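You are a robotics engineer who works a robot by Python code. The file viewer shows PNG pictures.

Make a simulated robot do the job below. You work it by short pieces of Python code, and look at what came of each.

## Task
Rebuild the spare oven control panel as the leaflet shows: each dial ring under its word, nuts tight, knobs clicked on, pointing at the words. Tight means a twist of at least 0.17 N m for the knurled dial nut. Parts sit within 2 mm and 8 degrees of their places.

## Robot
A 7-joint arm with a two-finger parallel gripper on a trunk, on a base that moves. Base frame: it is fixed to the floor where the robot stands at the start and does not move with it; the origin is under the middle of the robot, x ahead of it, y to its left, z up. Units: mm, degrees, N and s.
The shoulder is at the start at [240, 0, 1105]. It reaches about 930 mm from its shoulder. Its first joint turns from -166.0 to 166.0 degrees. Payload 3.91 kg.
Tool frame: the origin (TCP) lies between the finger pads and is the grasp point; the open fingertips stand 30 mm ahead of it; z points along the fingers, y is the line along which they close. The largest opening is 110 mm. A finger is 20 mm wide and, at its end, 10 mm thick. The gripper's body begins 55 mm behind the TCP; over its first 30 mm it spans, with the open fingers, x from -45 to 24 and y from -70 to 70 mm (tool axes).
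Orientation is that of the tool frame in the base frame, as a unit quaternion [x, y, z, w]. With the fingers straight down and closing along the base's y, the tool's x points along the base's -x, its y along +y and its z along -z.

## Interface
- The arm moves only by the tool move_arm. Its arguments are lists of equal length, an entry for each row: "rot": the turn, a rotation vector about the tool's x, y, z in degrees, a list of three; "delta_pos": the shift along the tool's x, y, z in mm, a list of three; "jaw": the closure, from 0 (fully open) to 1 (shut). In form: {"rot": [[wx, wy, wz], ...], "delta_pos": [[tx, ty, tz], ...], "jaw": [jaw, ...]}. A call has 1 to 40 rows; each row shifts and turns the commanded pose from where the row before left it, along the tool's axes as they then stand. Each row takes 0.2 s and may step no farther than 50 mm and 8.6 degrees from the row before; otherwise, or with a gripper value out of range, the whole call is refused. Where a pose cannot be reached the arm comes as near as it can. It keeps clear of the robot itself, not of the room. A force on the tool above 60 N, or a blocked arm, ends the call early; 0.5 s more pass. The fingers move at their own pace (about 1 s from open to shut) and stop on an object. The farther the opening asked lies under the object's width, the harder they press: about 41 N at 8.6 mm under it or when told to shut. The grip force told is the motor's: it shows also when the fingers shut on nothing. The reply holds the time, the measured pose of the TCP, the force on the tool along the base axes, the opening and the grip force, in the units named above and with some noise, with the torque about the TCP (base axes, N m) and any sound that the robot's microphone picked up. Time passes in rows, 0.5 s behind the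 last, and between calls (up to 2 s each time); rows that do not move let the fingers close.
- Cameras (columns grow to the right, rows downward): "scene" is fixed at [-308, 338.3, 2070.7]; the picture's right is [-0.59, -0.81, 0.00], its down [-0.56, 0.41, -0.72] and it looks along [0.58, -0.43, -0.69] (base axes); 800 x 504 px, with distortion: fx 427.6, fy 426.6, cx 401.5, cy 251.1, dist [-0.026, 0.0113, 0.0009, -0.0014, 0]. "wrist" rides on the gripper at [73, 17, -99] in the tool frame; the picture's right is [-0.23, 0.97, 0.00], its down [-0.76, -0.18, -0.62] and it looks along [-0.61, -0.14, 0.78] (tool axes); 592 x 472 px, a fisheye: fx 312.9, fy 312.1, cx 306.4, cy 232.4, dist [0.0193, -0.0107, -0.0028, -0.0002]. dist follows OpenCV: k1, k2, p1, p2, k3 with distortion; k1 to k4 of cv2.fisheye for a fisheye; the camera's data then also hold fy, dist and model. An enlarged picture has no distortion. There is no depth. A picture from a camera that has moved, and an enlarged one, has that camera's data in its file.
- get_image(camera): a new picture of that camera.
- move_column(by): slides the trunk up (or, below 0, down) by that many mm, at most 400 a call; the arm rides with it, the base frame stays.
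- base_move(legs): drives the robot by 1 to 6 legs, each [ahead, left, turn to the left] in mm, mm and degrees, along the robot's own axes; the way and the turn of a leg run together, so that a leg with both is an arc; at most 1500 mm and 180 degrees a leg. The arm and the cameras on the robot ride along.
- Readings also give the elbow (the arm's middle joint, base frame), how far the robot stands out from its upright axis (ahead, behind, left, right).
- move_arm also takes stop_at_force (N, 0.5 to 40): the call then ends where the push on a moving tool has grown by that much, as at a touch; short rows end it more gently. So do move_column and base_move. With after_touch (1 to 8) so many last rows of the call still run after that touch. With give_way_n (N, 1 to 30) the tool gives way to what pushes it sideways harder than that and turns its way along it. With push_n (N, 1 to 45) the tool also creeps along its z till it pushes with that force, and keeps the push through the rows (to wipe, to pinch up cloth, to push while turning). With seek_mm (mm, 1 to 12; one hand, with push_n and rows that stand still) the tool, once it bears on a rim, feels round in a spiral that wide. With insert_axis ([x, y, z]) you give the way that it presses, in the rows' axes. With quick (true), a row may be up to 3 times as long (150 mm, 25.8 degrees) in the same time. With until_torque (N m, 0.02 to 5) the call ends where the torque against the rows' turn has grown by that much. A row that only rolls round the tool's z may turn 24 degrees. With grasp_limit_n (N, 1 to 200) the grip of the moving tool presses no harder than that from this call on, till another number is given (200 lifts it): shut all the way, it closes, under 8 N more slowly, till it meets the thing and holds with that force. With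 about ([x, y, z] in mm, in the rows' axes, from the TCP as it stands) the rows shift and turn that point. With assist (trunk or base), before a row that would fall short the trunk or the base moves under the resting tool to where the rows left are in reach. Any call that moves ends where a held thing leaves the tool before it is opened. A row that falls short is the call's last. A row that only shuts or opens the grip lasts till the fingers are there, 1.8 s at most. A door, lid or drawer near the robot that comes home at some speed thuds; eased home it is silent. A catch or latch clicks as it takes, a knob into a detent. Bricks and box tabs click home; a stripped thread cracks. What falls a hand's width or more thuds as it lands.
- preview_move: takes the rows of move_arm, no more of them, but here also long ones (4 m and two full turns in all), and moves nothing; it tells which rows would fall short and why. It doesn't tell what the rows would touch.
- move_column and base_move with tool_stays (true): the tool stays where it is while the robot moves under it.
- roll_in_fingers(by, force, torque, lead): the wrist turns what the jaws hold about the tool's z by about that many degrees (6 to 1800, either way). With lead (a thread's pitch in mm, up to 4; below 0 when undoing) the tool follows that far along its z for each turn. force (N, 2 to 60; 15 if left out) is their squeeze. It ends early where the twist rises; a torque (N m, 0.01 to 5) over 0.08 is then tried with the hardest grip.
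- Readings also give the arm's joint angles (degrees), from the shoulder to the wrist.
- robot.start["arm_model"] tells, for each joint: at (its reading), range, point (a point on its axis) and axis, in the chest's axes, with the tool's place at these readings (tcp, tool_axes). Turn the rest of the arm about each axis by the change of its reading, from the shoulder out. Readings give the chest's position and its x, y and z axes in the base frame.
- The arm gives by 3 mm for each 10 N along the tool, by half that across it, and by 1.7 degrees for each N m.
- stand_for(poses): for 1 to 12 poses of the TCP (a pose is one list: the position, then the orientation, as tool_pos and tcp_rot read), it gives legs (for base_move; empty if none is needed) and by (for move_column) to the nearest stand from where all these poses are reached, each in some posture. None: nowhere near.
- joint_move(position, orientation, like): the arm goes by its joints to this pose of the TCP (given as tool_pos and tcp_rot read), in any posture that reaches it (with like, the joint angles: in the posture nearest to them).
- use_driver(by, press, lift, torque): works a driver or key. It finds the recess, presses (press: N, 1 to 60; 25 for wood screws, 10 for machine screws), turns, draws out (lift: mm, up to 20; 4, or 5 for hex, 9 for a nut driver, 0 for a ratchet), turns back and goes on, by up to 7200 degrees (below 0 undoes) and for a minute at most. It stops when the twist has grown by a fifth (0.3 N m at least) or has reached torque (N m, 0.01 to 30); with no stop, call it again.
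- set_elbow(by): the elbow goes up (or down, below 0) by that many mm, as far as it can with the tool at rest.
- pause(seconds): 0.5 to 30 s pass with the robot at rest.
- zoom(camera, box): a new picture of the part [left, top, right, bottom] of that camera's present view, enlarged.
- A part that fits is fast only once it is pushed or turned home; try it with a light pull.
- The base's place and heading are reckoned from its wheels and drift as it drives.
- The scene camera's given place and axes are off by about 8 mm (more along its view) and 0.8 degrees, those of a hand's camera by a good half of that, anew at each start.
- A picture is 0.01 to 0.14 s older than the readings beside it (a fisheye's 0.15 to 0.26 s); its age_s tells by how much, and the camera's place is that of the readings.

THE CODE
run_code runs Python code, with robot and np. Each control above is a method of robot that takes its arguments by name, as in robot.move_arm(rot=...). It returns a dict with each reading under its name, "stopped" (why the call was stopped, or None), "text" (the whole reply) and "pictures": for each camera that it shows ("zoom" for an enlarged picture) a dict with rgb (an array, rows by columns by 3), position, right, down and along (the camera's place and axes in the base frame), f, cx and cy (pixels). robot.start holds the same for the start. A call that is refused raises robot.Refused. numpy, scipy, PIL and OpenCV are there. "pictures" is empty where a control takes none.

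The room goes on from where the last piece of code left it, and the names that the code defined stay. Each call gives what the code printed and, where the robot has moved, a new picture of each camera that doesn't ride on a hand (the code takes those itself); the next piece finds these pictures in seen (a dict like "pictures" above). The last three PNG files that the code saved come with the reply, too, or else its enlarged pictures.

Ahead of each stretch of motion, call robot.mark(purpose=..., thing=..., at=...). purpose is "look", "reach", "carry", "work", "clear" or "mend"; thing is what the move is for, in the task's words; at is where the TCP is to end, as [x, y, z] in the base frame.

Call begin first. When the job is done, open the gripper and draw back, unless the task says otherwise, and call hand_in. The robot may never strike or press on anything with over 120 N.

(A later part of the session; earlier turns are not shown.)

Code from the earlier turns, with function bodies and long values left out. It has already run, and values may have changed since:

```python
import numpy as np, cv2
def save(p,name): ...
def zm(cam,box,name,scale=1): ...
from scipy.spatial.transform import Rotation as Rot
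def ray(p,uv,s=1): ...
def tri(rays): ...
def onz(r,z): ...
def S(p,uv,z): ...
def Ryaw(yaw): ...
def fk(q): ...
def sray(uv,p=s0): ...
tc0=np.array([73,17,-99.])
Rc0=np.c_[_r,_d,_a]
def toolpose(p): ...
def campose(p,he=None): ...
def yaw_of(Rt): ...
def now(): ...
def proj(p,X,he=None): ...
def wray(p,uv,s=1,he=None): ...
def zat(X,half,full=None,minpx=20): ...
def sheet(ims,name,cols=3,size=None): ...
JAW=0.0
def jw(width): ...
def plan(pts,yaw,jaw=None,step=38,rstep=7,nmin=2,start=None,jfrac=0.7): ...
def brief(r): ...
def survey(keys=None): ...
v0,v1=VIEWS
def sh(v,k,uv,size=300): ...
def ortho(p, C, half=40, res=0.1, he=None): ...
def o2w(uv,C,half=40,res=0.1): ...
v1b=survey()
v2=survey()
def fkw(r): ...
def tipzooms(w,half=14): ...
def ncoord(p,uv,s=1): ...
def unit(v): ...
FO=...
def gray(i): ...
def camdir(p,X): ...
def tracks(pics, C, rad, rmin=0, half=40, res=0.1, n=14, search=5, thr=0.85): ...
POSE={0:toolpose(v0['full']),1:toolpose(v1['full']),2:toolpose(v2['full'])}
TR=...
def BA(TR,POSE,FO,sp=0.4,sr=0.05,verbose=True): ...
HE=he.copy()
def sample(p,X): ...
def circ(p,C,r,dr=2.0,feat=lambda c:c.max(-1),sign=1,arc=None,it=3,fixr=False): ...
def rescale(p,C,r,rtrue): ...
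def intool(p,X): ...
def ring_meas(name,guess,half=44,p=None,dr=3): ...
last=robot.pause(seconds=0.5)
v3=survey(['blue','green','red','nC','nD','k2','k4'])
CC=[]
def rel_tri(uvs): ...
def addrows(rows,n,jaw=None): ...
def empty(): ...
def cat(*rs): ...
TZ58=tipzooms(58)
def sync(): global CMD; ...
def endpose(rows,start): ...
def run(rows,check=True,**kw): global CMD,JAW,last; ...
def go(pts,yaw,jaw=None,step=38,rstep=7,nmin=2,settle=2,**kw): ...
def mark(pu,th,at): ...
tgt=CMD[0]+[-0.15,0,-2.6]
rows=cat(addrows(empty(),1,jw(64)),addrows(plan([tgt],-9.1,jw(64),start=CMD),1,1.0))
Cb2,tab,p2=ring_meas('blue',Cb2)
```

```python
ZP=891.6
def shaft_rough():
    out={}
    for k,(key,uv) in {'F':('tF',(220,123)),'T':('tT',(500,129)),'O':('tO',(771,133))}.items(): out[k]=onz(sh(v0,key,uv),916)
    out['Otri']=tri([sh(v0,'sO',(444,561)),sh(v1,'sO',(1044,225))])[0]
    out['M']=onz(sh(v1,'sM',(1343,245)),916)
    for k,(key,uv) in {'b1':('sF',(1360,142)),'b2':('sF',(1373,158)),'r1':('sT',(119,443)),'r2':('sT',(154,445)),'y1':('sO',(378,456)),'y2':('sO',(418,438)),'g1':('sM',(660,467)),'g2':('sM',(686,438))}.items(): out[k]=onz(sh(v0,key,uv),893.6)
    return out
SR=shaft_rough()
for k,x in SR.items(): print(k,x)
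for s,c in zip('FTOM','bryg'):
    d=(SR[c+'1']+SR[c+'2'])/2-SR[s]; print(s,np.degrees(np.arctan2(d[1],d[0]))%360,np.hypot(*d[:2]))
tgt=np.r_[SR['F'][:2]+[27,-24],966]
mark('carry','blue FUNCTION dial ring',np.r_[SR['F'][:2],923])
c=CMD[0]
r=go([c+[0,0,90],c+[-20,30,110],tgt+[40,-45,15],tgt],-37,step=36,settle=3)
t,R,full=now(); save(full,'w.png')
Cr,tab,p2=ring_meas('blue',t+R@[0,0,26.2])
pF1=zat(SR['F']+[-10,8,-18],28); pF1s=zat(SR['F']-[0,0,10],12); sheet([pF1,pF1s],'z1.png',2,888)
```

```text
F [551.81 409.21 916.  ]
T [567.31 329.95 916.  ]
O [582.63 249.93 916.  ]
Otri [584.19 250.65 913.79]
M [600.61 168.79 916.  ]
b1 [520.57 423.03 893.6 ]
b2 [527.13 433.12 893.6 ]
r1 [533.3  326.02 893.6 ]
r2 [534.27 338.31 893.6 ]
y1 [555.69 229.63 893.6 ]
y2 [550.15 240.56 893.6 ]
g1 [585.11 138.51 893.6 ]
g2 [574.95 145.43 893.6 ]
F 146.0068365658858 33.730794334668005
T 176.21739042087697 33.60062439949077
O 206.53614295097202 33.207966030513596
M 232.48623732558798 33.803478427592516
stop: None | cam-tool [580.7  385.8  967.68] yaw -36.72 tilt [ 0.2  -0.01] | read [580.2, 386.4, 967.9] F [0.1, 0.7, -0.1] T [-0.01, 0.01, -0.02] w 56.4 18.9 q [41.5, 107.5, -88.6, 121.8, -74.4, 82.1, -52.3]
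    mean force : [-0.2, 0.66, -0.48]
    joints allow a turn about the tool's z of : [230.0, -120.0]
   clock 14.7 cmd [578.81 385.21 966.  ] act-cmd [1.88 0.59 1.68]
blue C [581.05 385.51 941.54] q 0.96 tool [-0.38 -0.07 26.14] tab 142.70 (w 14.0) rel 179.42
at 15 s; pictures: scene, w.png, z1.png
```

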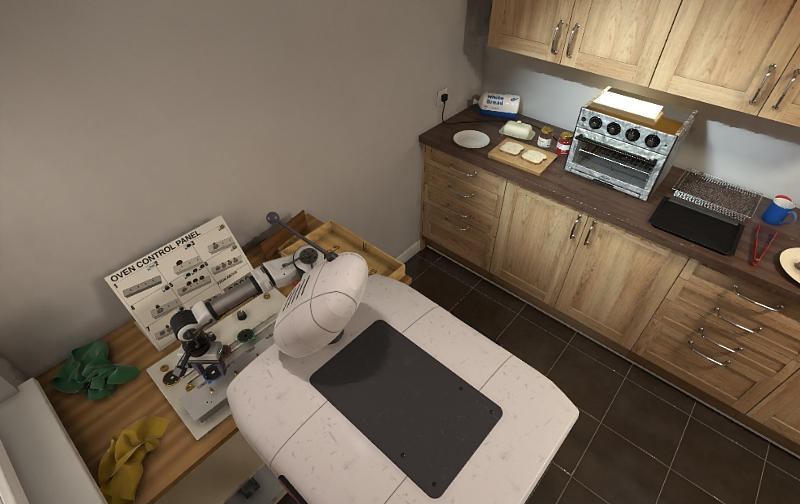

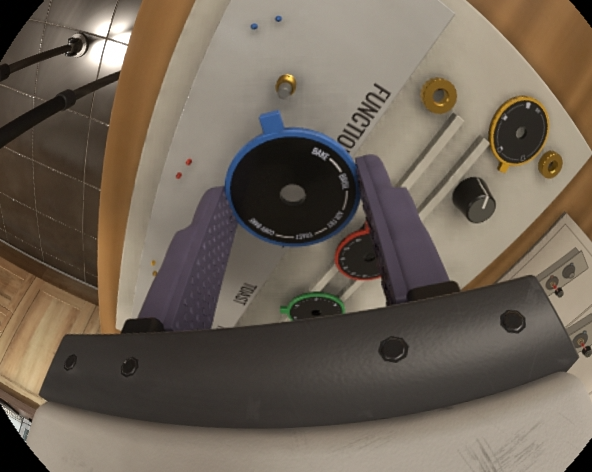

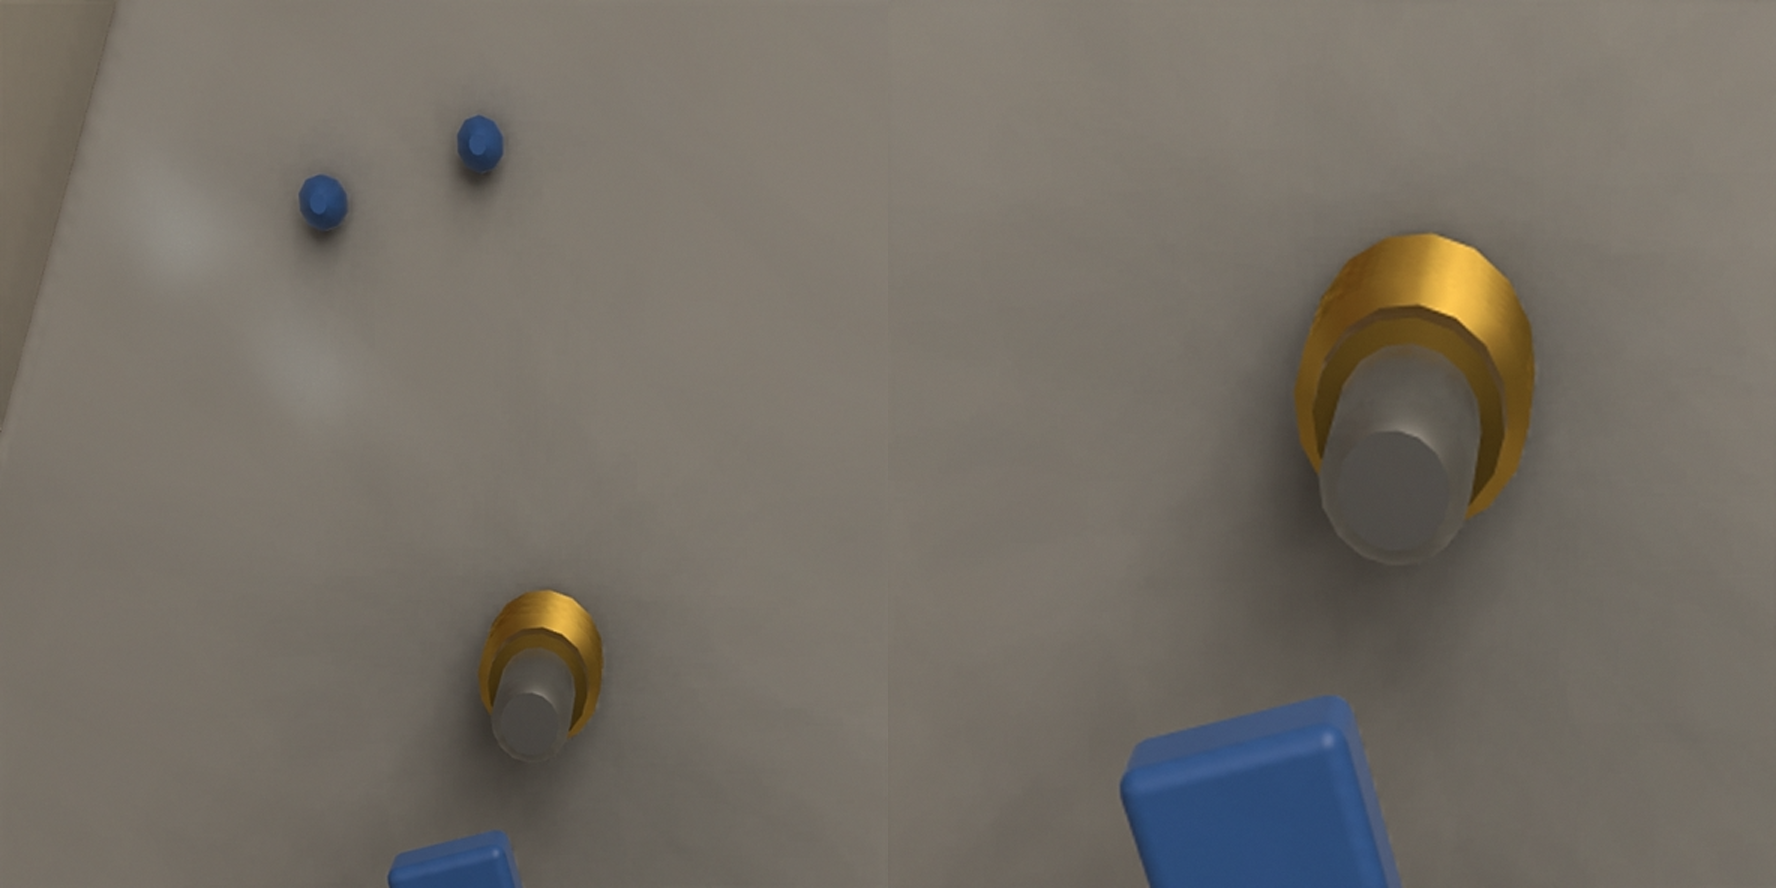

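```python
LM={'tF':([595,419,891.6],30),'tT':([611,339,891.6],30),'tO':([627,259,891.6],30),'tM':([642,178,891.6],34),
'sF':([541,418,897],30),'sT':([553,332,897],30),'sO':([570,243,897],30),'sM':([591,157,897],30),
'green':([712,249,864],44),'red':([694,338,864],44),'yellow':([702,500,858],44),
'nA':([750,512,860],22),'nB':([631,466,860],22),'nC':([844,117,860],22),'nD':([636,50,860],22),
'k1':([720,436,868],26),'k2':([777,348,868],26),'k3':([806,225,868],26),'k4':([714,75,868],26)}
v4=survey(); POSE[3]=toolpose(v3['full']); POSE[4]=toolpose(v4['full'])
sheet([v4[k] for k in ('tF','yellow','nA','nB','k1','sT')],'z1.png',3)
def addtr(pics,C,rad,rmin=0,**kw):
    global TR
    t_=tracks(pics,C,rad,rmin,search=2.5,**kw); print(C,len(t_),[len(x[1]) for x in t_]); TR+=t_
TR=[]
addtr([(2,v2['blue']),(1,v1b['blue']),(0,v0['blue']),(3,v3['blue'])],[731.5,162.5,864.1],24,15)
addtr([(2,v2['green']),(1,v1b['green']),(3,v3['green']),(4,v4['green'])],[714,251,864.1],24,15)
addtr([(1,v1b['red']),(2,v2['red']),(0,v0['red']),(4,v4['red'])],[695,338,864.1],24,15)
addtr([(1,v1b['tM']),(0,v0['tM']),(2,v2['tM'])],[642,178,891.6],26)
addtr([(1,v1b['tT']),(0,v0['tT'])],[611,339,891.6],20)
addtr([(1,v1b['tO']),(0,v0['tO']),(2,v2['tO']),(4,v4['tO'])],[627,259,891.6],18)
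addtr([(4,v4['tF']),(0,v0['tF'])],[595,419,891.6],24)
addtr([(4,v4['yellow']),(0,v0['yellow'])],[702,500,858.1],24,15)
he,X,DP=BA(TR,POSE,FO)
print(np.c_[[t[0][2] for t in TR],X][::4])
sheet([ortho(pF1s,[552,410,914.6],10,0.025),ortho(pF1,[535,422,895.6],25,0.0625)],'z2.png',2)
```

```text
[731.5, 162.5, 864.1] 11 [4, 4, 4, 4, 4, 4, 4, 4, 4, 4, 4]
[714, 251, 864.1] 7 [3, 3, 3, 3, 3, 2, 4]
[695, 338, 864.1] 6 [3, 2, 2, 2, 3, 2]
[642, 178, 891.6] 11 [3, 3, 3, 3, 2, 2, 2, 2, 3, 2, 2]
[611, 339, 891.6] 13 [2, 2, 2, 2, 2, 2, 2, 2, 2, 2, 2, 2, 2]
[627, 259, 891.6] 9 [2, 3, 2, 2, 2, 2, 2, 3, 3]
[595, 419, 891.6] 13 [2, 2, 2, 2, 2, 2, 2, 2, 2, 2, 2, 2, 2]
[702, 500, 858.1] 0 []
he [-6.09  4.6  12.19 -0.07  0.   -0.15] sd [0.37 0.23 0.64 0.08 0.08 0.05] fp [-0.28  0.21 -0.07] med err mrad 0.044047421737048675 finger [0.26 0.59 0.36 0.45 0.63]
0 [ 0.18 -0.19 -0.01  0.   -0.   -0.04]
1 [-0.8   1.17 -0.33 -0.    0.07  0.04]
2 [ 0.4   0.02  0.35  0.04 -0.01  0.01]
3 [ 0.76 -0.56 -0.47 -0.01 -0.03 -0.03]
4 [-0.53 -0.45  0.45 -0.04 -0.01 -0.01]
[[864.1  717.11 178.4  863.49]
 [864.1  746.13 145.75 863.55]
 [864.1  755.81 160.75 863.47]
 [864.1  692.78 247.87 863.28]
 [864.1  737.29 259.67 863.24]
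 [864.1  701.95 316.59 863.52]
 [891.6  650.98 162.16 890.96]
 [891.6  647.99 180.44 890.87]
 [891.6  641.35 165.89 890.19]
 [891.6  613.92 353.73 891.35]
 [891.6  605.94 347.05 891.35]
 [891.6  610.43 348.15 891.34]
 [891.6  626.67 258.41 890.89]
 [891.6  626.17 251.4  890.91]
 [891.6  623.58 264.91 890.88]
 [891.6  595.15 418.92 890.52]
 [891.6  590.34 428.78 890.48]
 [891.6  596.34 405.46 890.58]]
at 15 s; pictures: z1.png, z2.png
```

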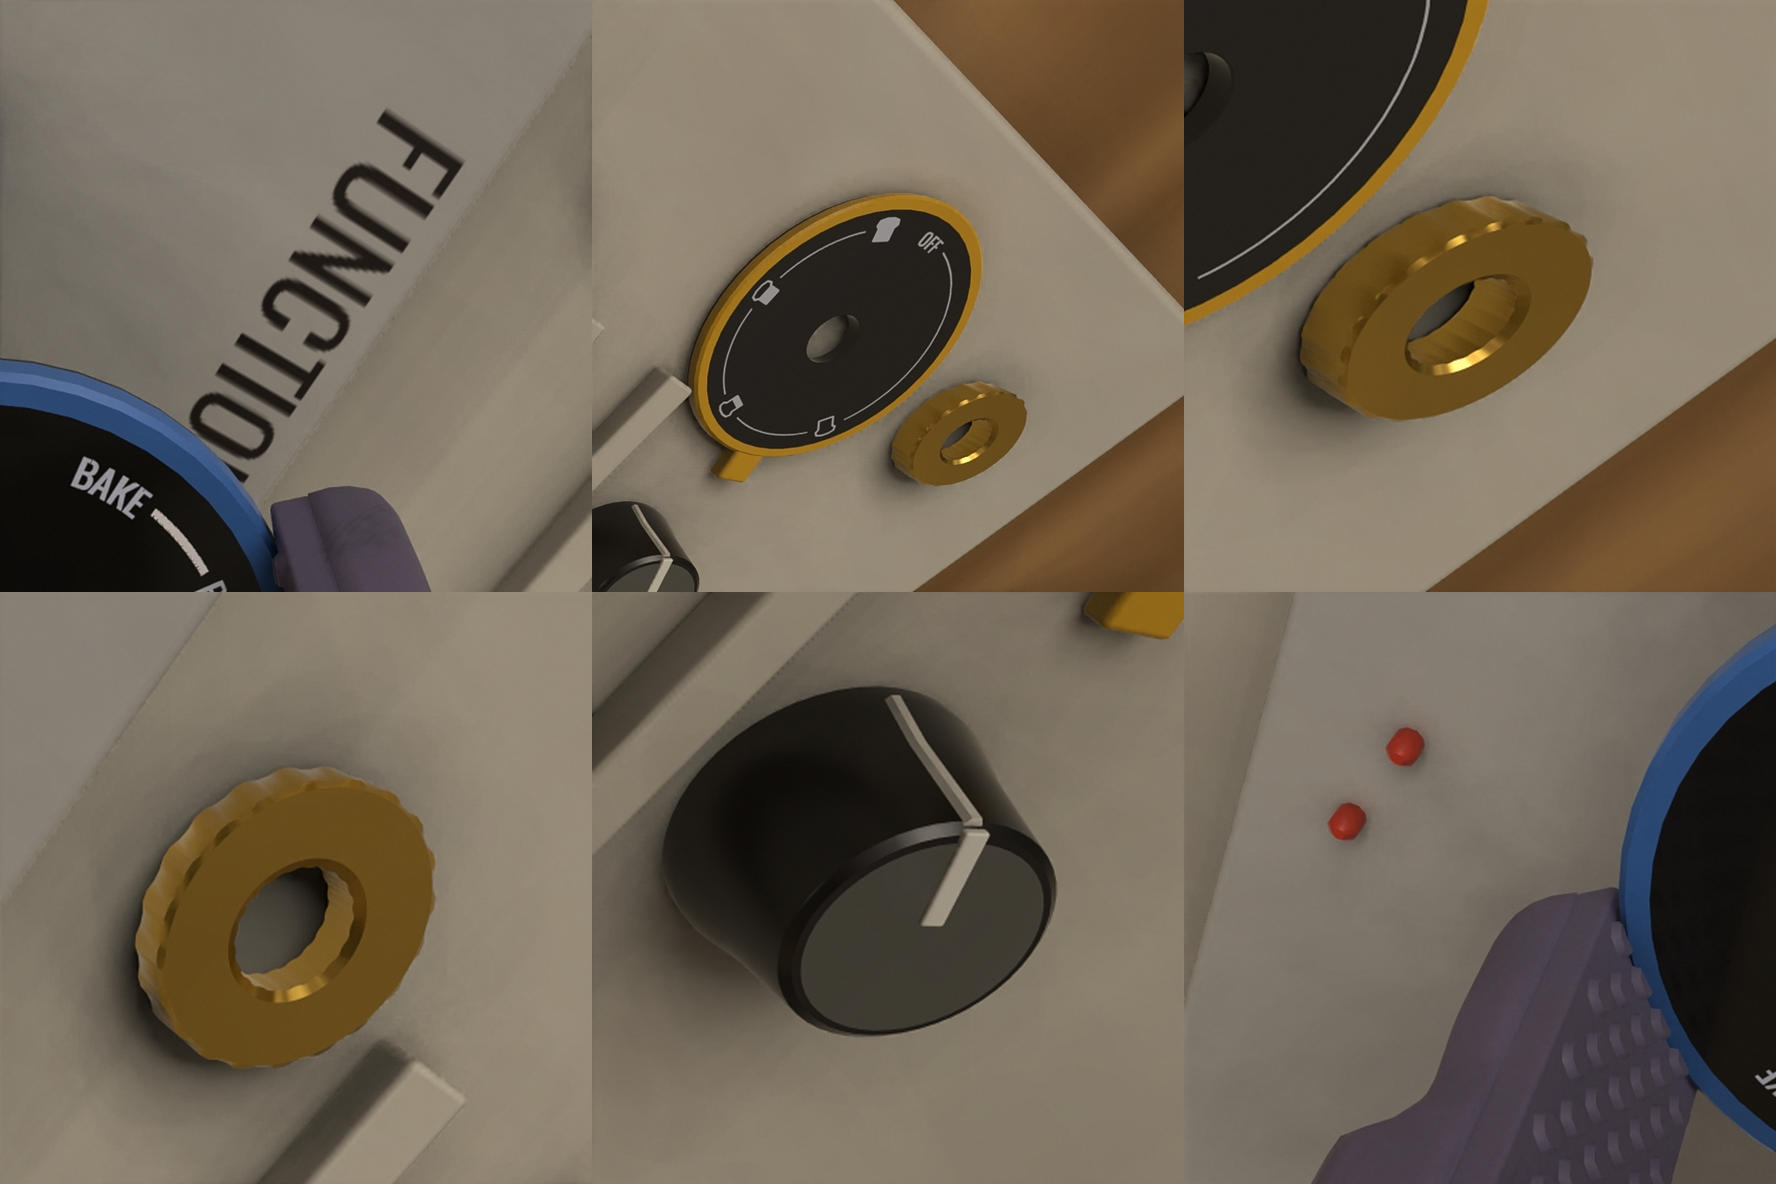

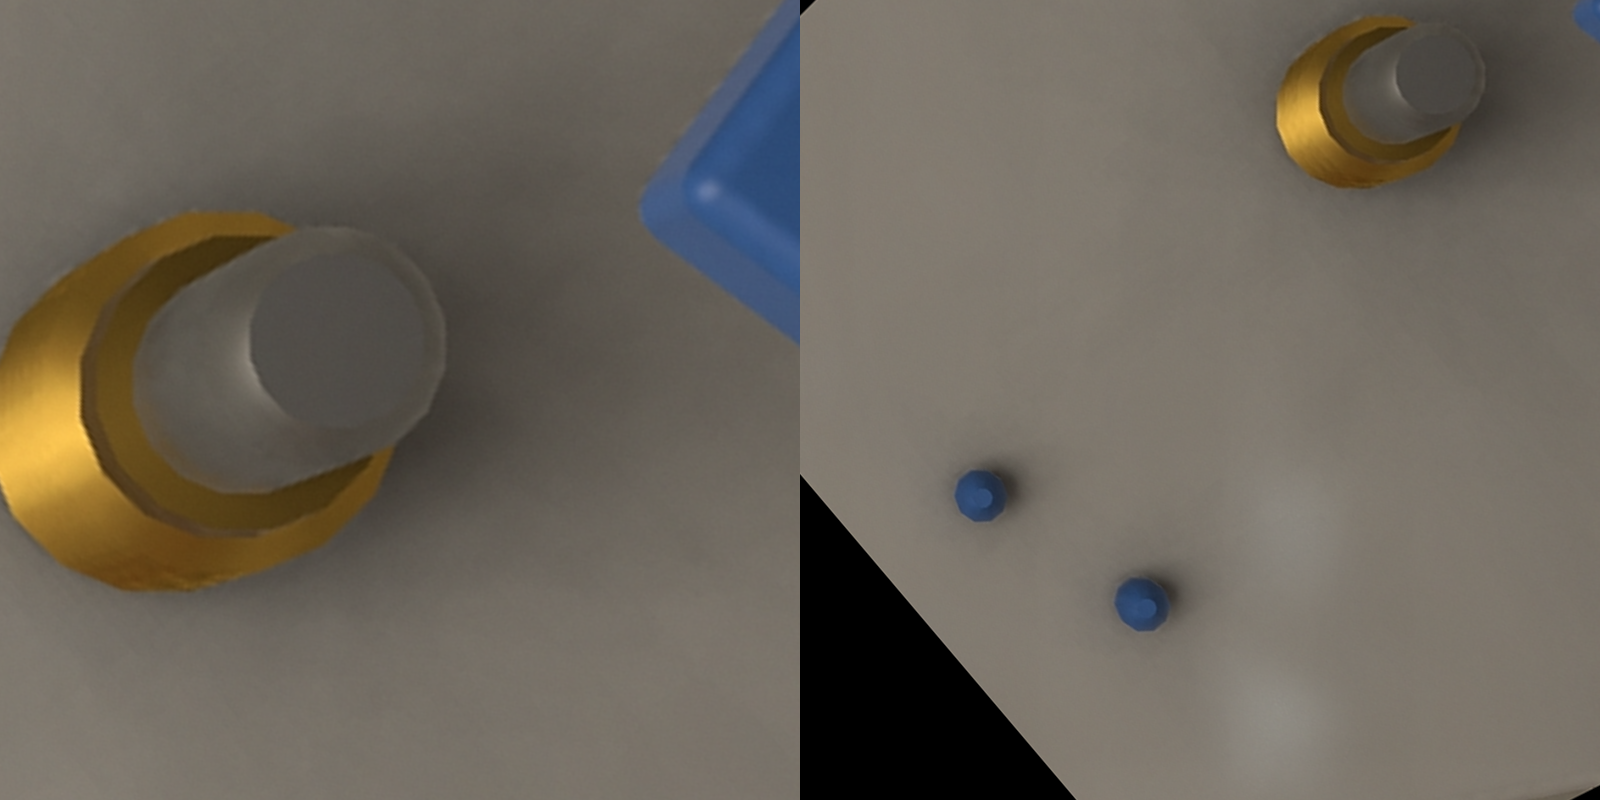

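```python
def cray(vid,dcam):
    t,R=POSE[vid]; dp=DP[vid]; Rw=Rot.from_rotvec(np.radians(dp[3:])).as_matrix()@R
    return t+dp[:3]+Rw@(tc0+HE[:3]), Rw@Rc0@Rot.from_rotvec(np.radians(HE[3:])).as_matrix()@dcam
dtop=camdir(pF1s,o2w((338,339),[552,410,914.6],10,0.025))
dbush=camdir(pF1s,o2w((242,383),[552,410,914.6],10,0.025))
dp1=camdir(pF1,o2w((183,497),[535,422,895.6],25,0.0625)); dp2=camdir(pF1,o2w((347,607),[535,422,895.6],25,0.0625))
C0=[548,406,903]
HE=np.zeros(6)
e_top,e_b,e1,e2=[camdir(v0['tF'],o2w((u,v-600),C0,45,0.15)) for u,v in ((120,839),(208,867),(106,1055),(175,1101))]
HE=he.copy()
for n,a,b in (('top',dtop,e_top),('bush',dbush,e_b),('pin1',dp1,e1),('pin2',dp2,e2)):
    X,e=tri([cray(4,a),cray(0,b)]); o,R=campose(v4['full']); print(n,X,e,'raw view4:',onz((o,R@a),X[2]-DP[4][2]))
t,R,full=now(); Cr,tab,p2=ring_meas('blue',t+R@[0,0,26.8],p=p2)
_=ring_meas('yellow',[702,500,858],p=v4['yellow'],dr=5)
```

```text
top [553.3  410.73 914.25] [0.04, 0.04] raw view4: [553.78 411.22 913.8 ]
bush [553.31 410.76 903.08] [0.11, 0.11] raw view4: [553.71 411.28 902.63]
pin1 [528.56 434.76 894.92] [0.1, 0.1] raw view4: [529.16 435.22 894.47]
pin2 [521.71 424.49 894.98] [0.07, 0.07] raw view4: [522.27 424.95 894.53]
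blue C [581.26 385.25 940.98] q 0.97 tool [-0.71 -0.16 26.7 ] tab 142.70 (w 14.0) rel 179.42
yellow C [706.34 502.79 854.88] q 0.91 tool [-30.44 168.68 113.21] tab 295.40 (w 18.0) rel 332.12
at 15 s; pictures: none, as the robot has not moved
```

```python
SH={'F':np.array([553.7,411.2])}; ZP=890.8
def tcp_for(xy,z,off,yaw): return np.r_[np.array(xy)-Ryaw(yaw).apply([off[0],off[1],0])[:2],z]
off=intool(p2,Cr)
a=tcp_for(SH['F'],951,off,-33.8); b=tcp_for(SH['F'],938.5,off,-33.8)
mark('carry','blue FUNCTION dial ring',b-[0,0,15])
r1=plan([a+[0,0,14],a],-33.8,nmin=5,start=CMD); r2=plan([b],-33.8,nmin=5,start=endpose(r1,CMD))
r=run(addrows(cat(r1,r2),3))
t,R,full=now(); Cr,tab,p2=ring_meas('blue',t+R@[0,0,26.8])
ps=zat(np.r_[SH['F'],913],12); pp_=zat([526,430,897],16)
sheet([ortho(ps,np.r_[SH['F'],913.8],10,0.025),ortho(pp_,[525.7,430.1,894.5],10,0.025)],'z2.png',2); save(p2,'z1.png')
```

```text
stop: None | cam-tool [554.78 412.18 937.7 ] yaw -33.84 tilt [-0.34  0.2 ] | read [554.6, 412.0, 938.4] F [0.3, 1.0, 0.0] T [0.01, -0.06, -0.01] w 56.4 19.3 q [36.3, 105.8, -92.3, 123.7, -77.7, 79.4, -48.7]
    mean force : [0.1, -0.19, -0.17]
    joints allow a turn about the tool's z of : [220.0, -120.0]
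   clock 17.4 cmd [553.2  411.72 938.5 ] act-cmd [ 1.58  0.46 -0.8 ]
blue C [555.19 411.61 910.7 ] q 0.91 tool [-0.85 -0.23 27.  ] tab 145.75 (w 14.1) rel 179.59
at 17 s; pictures: scene, z2.png, z1.png
```

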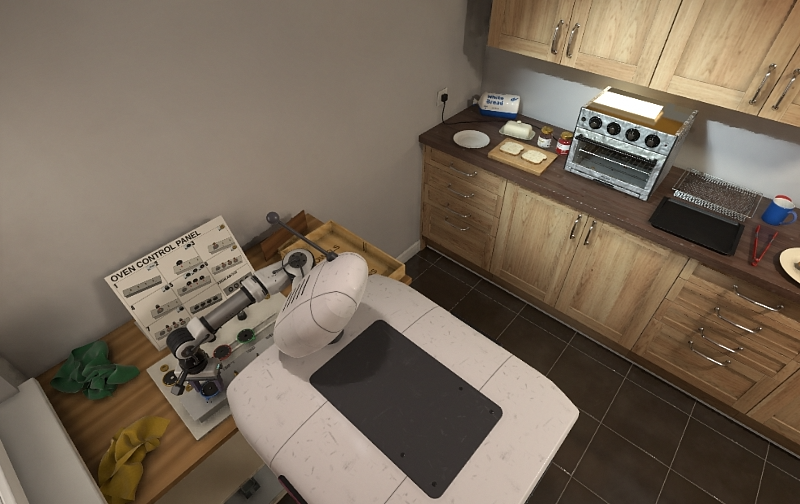

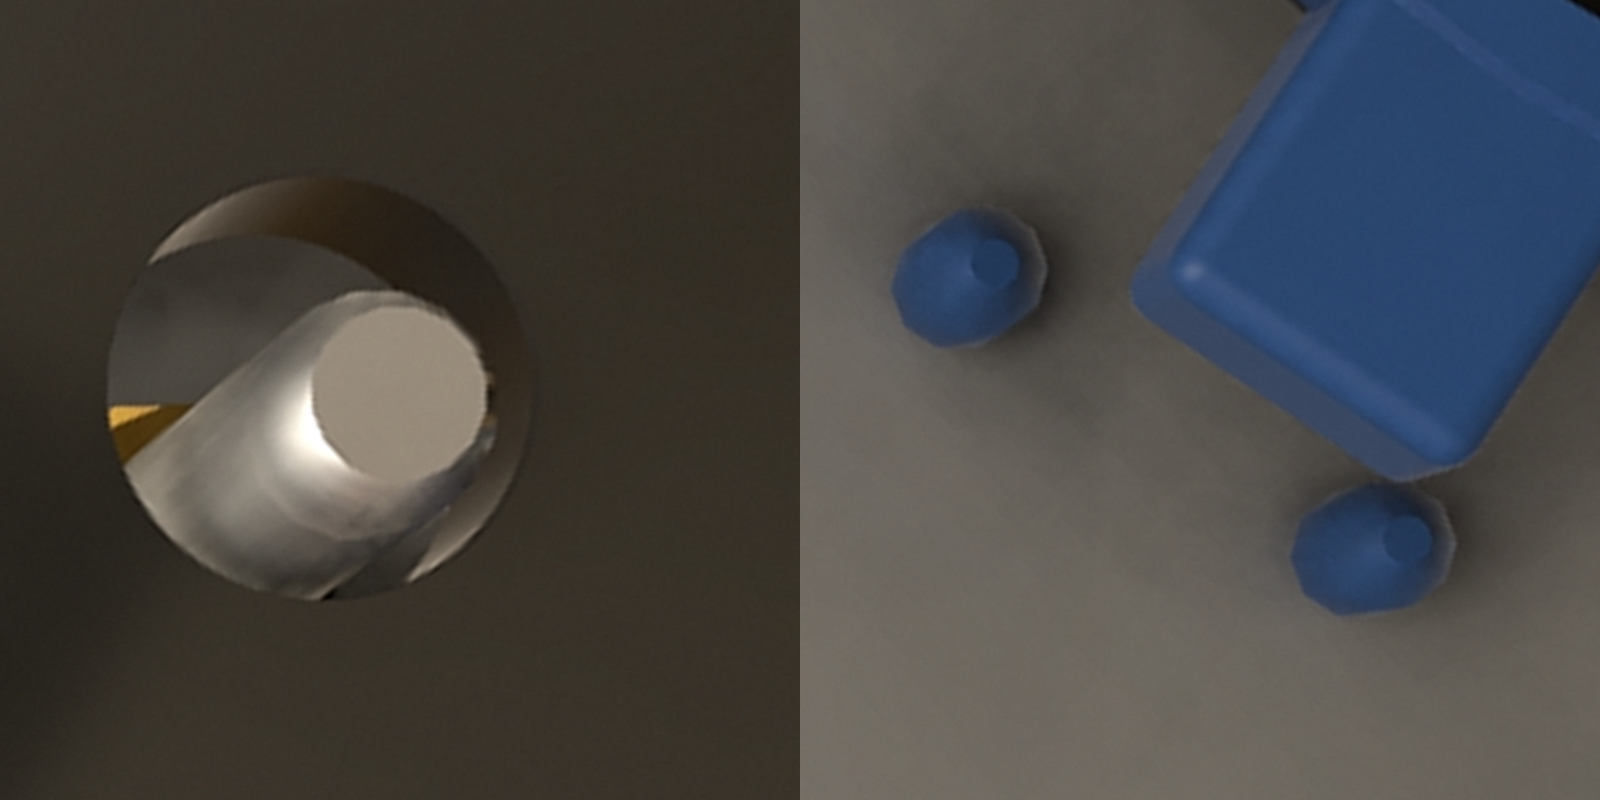

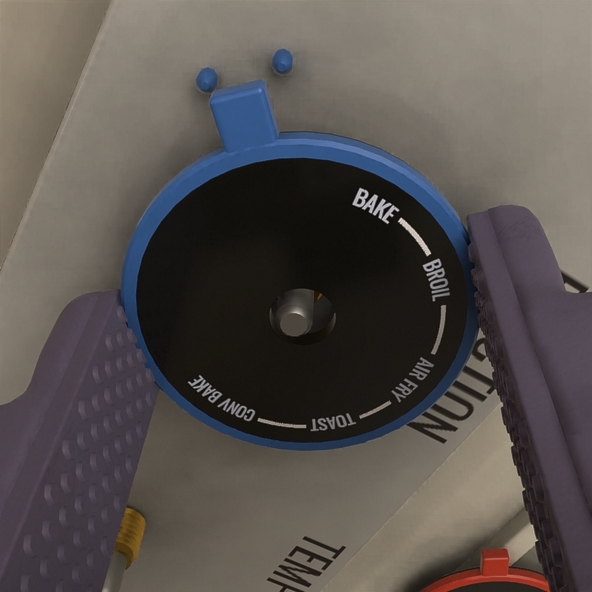

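```python
def cyaw(): return yaw_of(CMD[1])
def nudge(d,dyaw=0,n=2,settle=3,jaw=None,**kw):
    Rb=Rot.from_euler('z',dyaw,degrees=True)*Rot.from_matrix(CMD[1])
    return run(addrows(plan([CMD[0]+np.array(d,float)],Rb,jaw,nmin=n,start=CMD),settle),**kw)
SH['F']=np.array([553.8,411.2])
r=nudge([-1.2,-0.4,-2])
t,R,full=now(); Cr,tab,p2=ring_meas('blue',t+R@[0,0,26.8])
```

```text
stop: None | cam-tool [552.36 410.41 934.25] yaw -33.96 tilt [-0.17  0.11] | read [553.5, 411.2, 934.0] F [-0.1, 0.0, 0.4] T [0.0, -0.03, -0.02] w 56.4 18.8 q [36.3, 105.6, -92.6, 124.0, -78.1, 79.1, -48.4]
    mean force : [0.14, -0.3, -0.25]
    joints allow a turn about the tool's z of : [220.0, -120.0]
   clock 18.5 cmd [552.   411.32 936.5 ] act-cmd [ 0.36 -0.92 -2.25]
blue C [552.83 409.82 907.34] q 0.9 tool [-0.81 -0.22 26.91] tab 145.60 (w 14.0) rel 179.56
at 19 s; pictures: scene, 219_zoom.png
```

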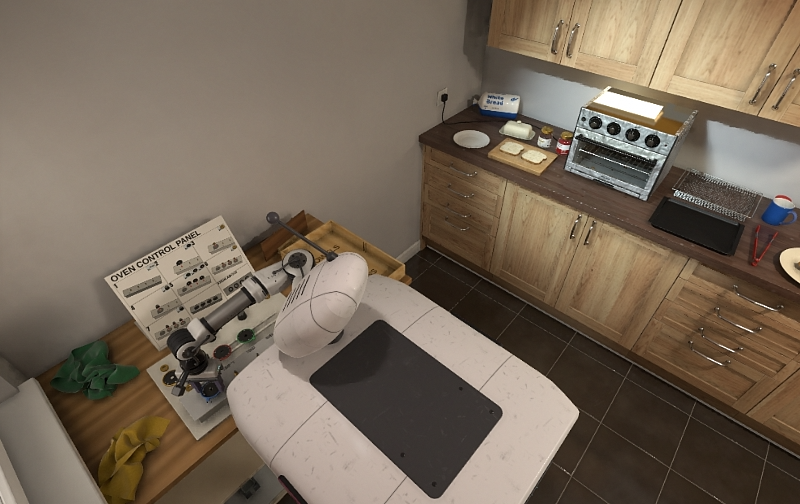

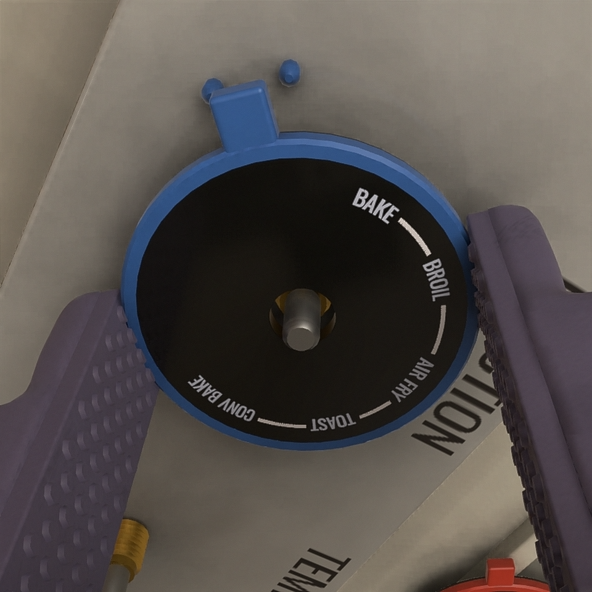

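```python
ps=zat(np.r_[SH['F'],913],12); pp_=zat([526,430,897],16)
sheet([ortho(ps,np.r_[SH['F'],913.8],10,0.025),ortho(pp_,[525.7,430.1,894.5],10,0.025)],'z2.png',2)
print(fkw(last),last['chest position'])
```

```text
(array([551.62, 411.31, 934.03]), np.float64(-33.8903714164637)) [138.3, 148.0, 1103.9]
at 19 s; pictures: z2.png
```

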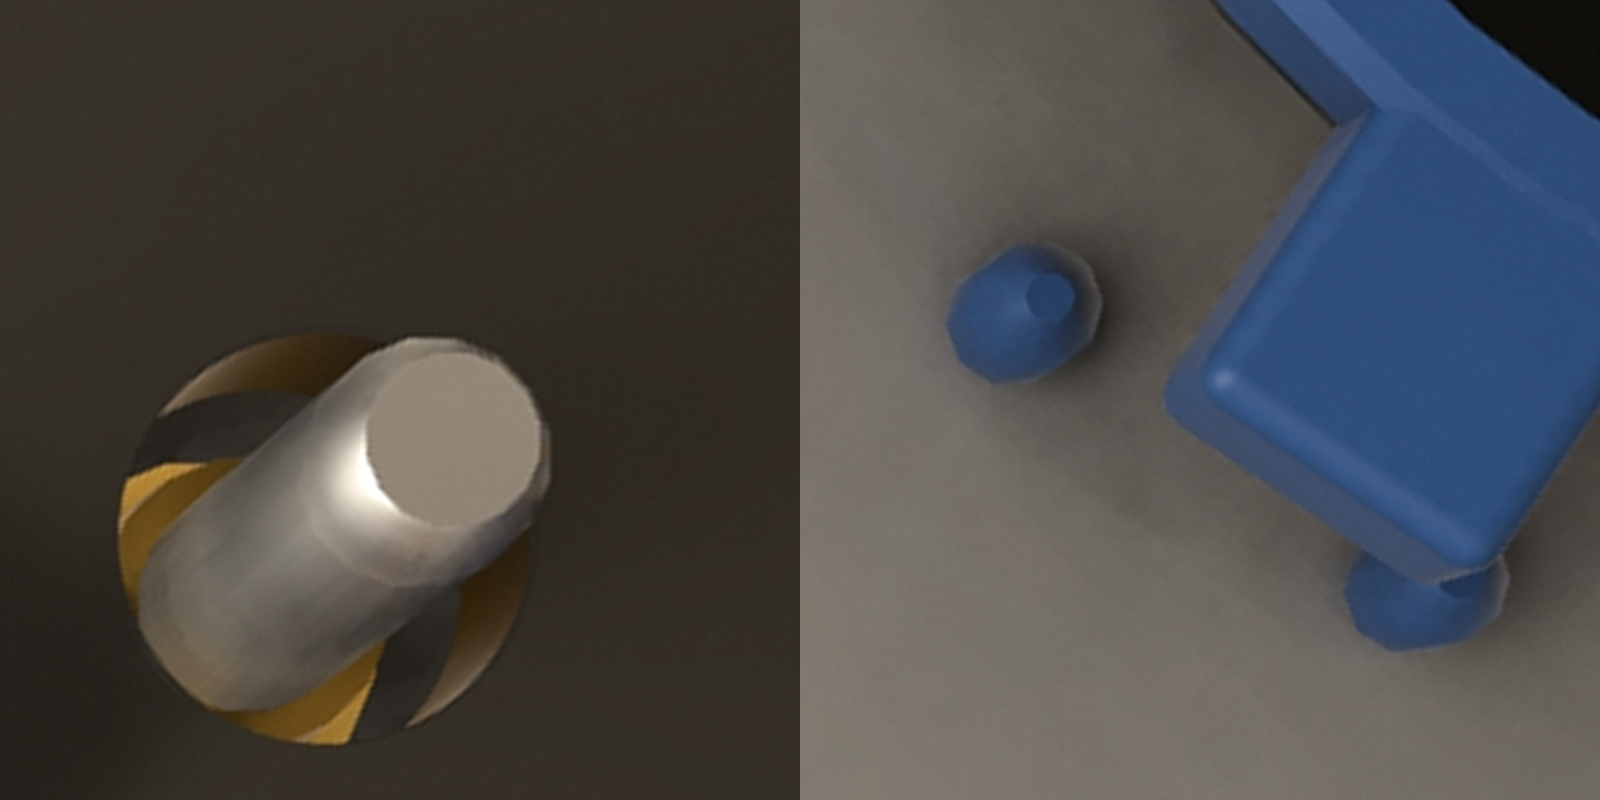

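```python
def down(steps,jaw=None):
    R=CMD[1]; return dict(rot=[[0,0,0]]*len(steps),delta_pos=[[float(x) for x in R.T@np.array([0,0,-s])] for s in steps],jaw=[JAW if jaw is None else jaw]*len(steps))
r=run(down([1.5]*5+[1]*3+[0.6]*6),stop_at_force=3)
print(r['text'][:300])
t,R,full=now(); Cr,tab,p2=ring_meas('blue',t+R@[0,0,26.8]); save(p2,'z1.png')
ps=zat(np.r_[SH['F'],905],14); pp_=zat([526,430,897],16)
sheet([ps,pp_],'z2.png',2)
```

```text
stop: stopped in row 14: the force on the tool changed by as much as was asked; the commanded pose now lies on the row's line, as far along as the tool got | cam-tool [552.46 411.13 922.17] yaw -33.90 tilt [ 0.15 -0.14] | read [553.4, 411.9, 922.2] F [-0.4, 0.1, 1.1] T [0.0, -0.02, -0.01] w 56.4 18.9 q [35.8, 105.0, -94.3, 124.4, -79.9, 78.3, -47.6]
    joints allow a turn about the tool's z of : [220.0, -120.0]
    stopped in row 14 : the force on the tool changed by as much as was asked; the commanded pose now lies on the row's line, as far along as the tool got
   clock 22.1 cmd [552.   411.32 922.4 ] act-cmd [ 0.46 -0.2  -0.23]
clock: 22.1
tool_pos: [553.4, 411.9, 922.2]
tcp_rot: [0.292, 0.956, 0.0, 0.001]
force: [-0.4, 0.1, 1.1]
ft_torque: [0.0, -0.02, -0.01]
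grip_width: 56.4
grip_force: 18.9
joint angles: [35.8, 105.0, -94.3, 124.4, -79.9, 78.3, -47.6]
elbow: [568.6, 58.0, 1194.1]
joints allow a turn about the tool's z o
blue C [553.01 410.53 895.53] q 0.97 tool [-0.69 -0.17 26.64] tab 147.40 (w 17.8) rel 181.30
at 22 s; pictures: scene, z1.png, z2.png
```

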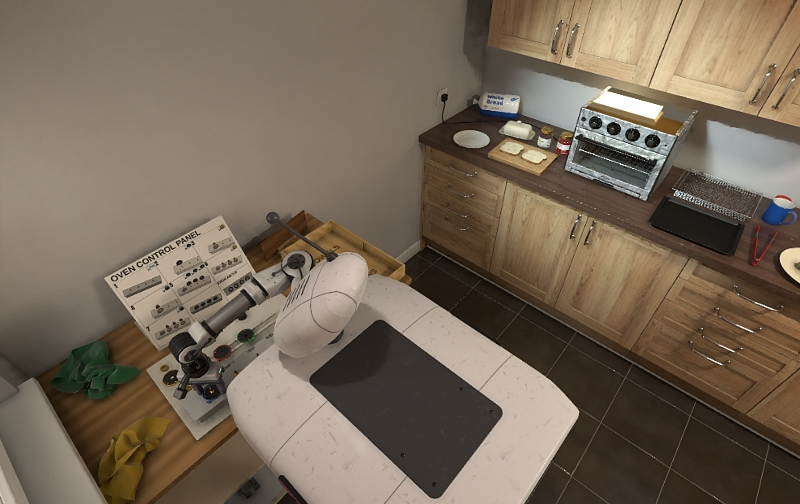

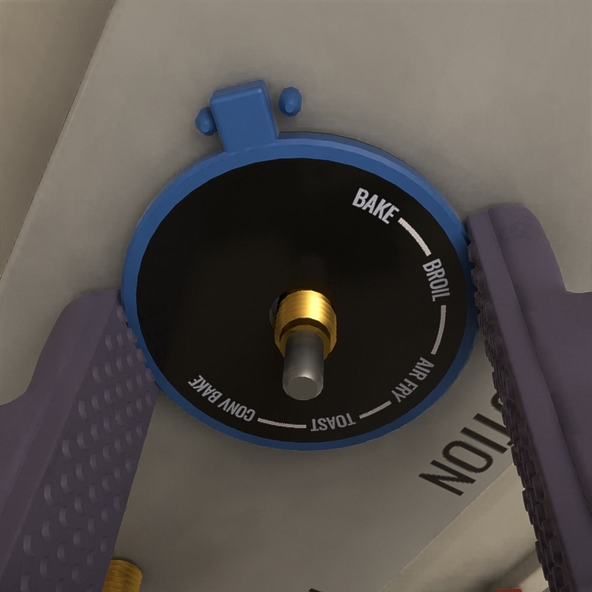

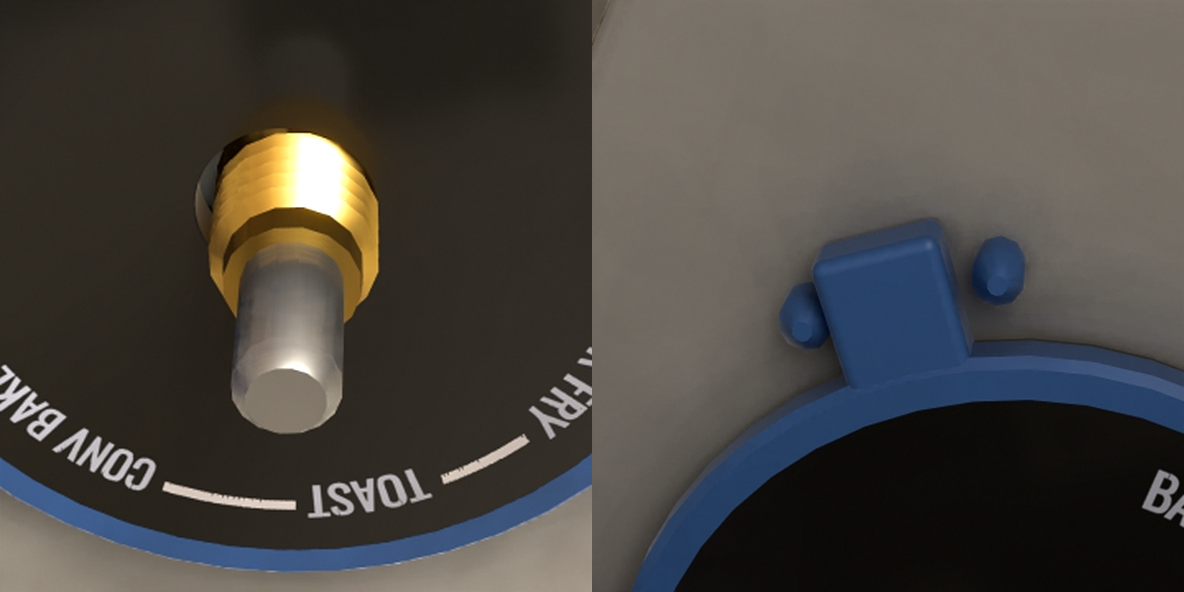

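```python
CMD=(np.array([552.0,411.32,922.4]),Ryaw(-33.8).as_matrix())
def run(rows,check=True,**kw):
    global JAW,last,CMD
    if check:
        pv=robot.preview_move(**rows)['text']
        if 'every row is in reach' not in pv: raise RuntimeError(pv)
    last=robot.move_arm(**rows,**kw); JAW=rows['jaw'][-1]; brief(last)
    c0=CMD; CMD=endpose(rows,CMD)
    if last['stopped']:
        m=(now()[0]+np.array(last['tool_pos']))/2
        Ps=[c0]+[endpose({k:v[:i+1] for k,v in rows.items()},c0) for i in range(len(rows['jaw']))]
        best=min(((np.linalg.norm(a[0]+(b[0]-a[0])*s-m),i,s) for i,(a,b) in enumerate(zip(Ps,Ps[1:])) for s in np.linspace(0,1,11)))
        _,i,s=best; CMD=(Ps[i][0]+(Ps[i+1][0]-Ps[i][0])*s,Ps[i+1][1])
    print('   clock',last['clock'],'cmd',CMD[0],'act-cmd',now()[0]-CMD[0])
    return last
v5=survey(['tF','nB','nA','yellow','k1','sT','tT'])
CA=[750,512,859];CB=[631,466,859]
sheet([ortho(v4['nA'],CA,25,0.1),ortho(v0['nA'],CA,25,0.1),ortho(v5['nA'],CA,25,0.1) if 'nA' in v5 else None,ortho(v4['nB'],CB,25,0.1),ortho(v0['nB'],CB,25,0.1),ortho(v1b['nD'],[636,50,859],25,0.1),ortho(v2['nD'],[636,50,859],25,0.1),ortho(v2['nC'],[844,117,859],25,0.1),ortho(v1b['nC'],[844,117,859],25,0.1)],'z1.png',3)
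```

```text
at 22 s; pictures: z1.png
```

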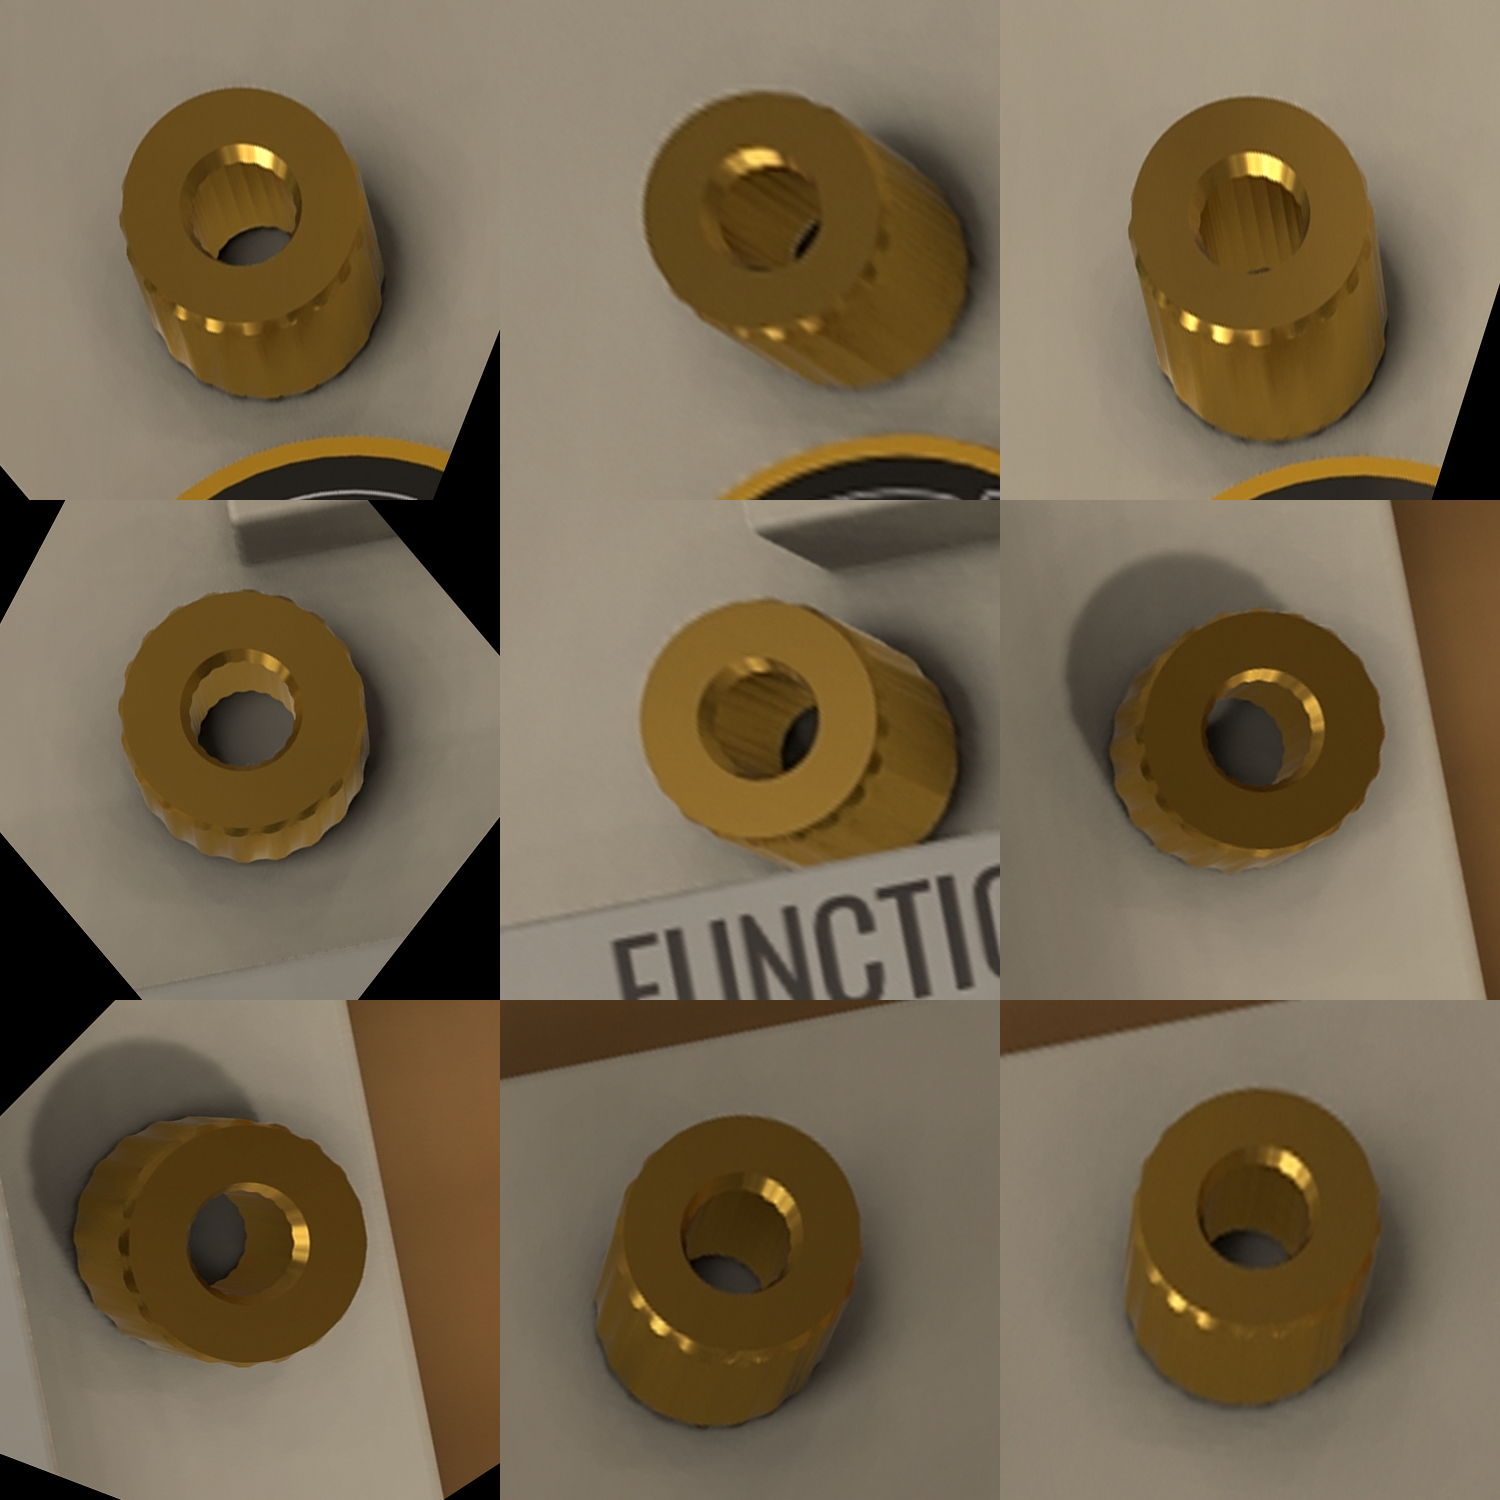

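```python
NUT={'A':np.array([754.2,512.7,859.3]),'B':np.array([634.8,466.8,859.3]),'D':np.array([637.2,49.8,859.3]),'C':np.array([846.5,117.3,859.3])}
mark('clear','blue FUNCTION dial ring',CMD[0]+[0,0,35])
r=run(cat(addrows(empty(),1,jw(68)),plan([CMD[0]+[0,0,35]],cyaw(),jw(68),start=CMD)))
save(zat(np.r_[SH['F'],896],44),'z0.png')
mark('reach','knurled dial nut',NUT['A']+[0,0,25])
c=CMD[0]; tg=NUT['A']+[0,0,42]
r1=plan([c+[30,15,30],tg+[0,0,80],tg+[0,0,10]],12,jw(42),step=36,start=CMD); r2=plan([tg],12,jw(42),start=endpose(r1,CMD))
r=run(addrows(cat(r1,r2),3))
pn=zat(NUT['A'],20); sheet([ortho(pn,NUT['A'],20,0.05)],'z1.png'); v6=survey(['yellow','k1','k2']); save(v6['full'],'w.png')
```

```text
stop: None | cam-tool [553.36 411.29 957.53] yaw -33.86 tilt [ 0.3  -0.07] | read [554.8, 410.6, 958.1] F [0.0, 0.4, -0.6] T [-0.03, -0.02, 0.01] w 68.3 0.0 q [36.8, 107.3, -89.7, 123.5, -75.4, 80.9, -49.1]
    joints allow a turn about the tool's z of : [220.0, -120.0]
   clock 23.3 cmd [552.   411.32 957.4 ] act-cmd [ 1.36 -0.03  0.13]
stop: None | cam-tool [754.38 511.44 899.56] yaw 11.96 tilt [-0.04 -0.32] | read [754.1, 511.7, 900.1] F [0.6, -0.5, 0.1] T [0.01, -0.03, 0.01] w 41.9 0.0 q [13.9, 95.1, -96.8, 72.7, -83.2, 85.3, -122.3]
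    mean force : [0.27, -0.46, 0.26]
    joints allow a turn about the tool's z of : [300.0, -50.0]
   clock 26.2 cmd [754.2 512.7 901.3] act-cmd [ 0.18 -1.26 -1.74]
at 26 s; pictures: scene, z0.png, z1.png, w.png
```

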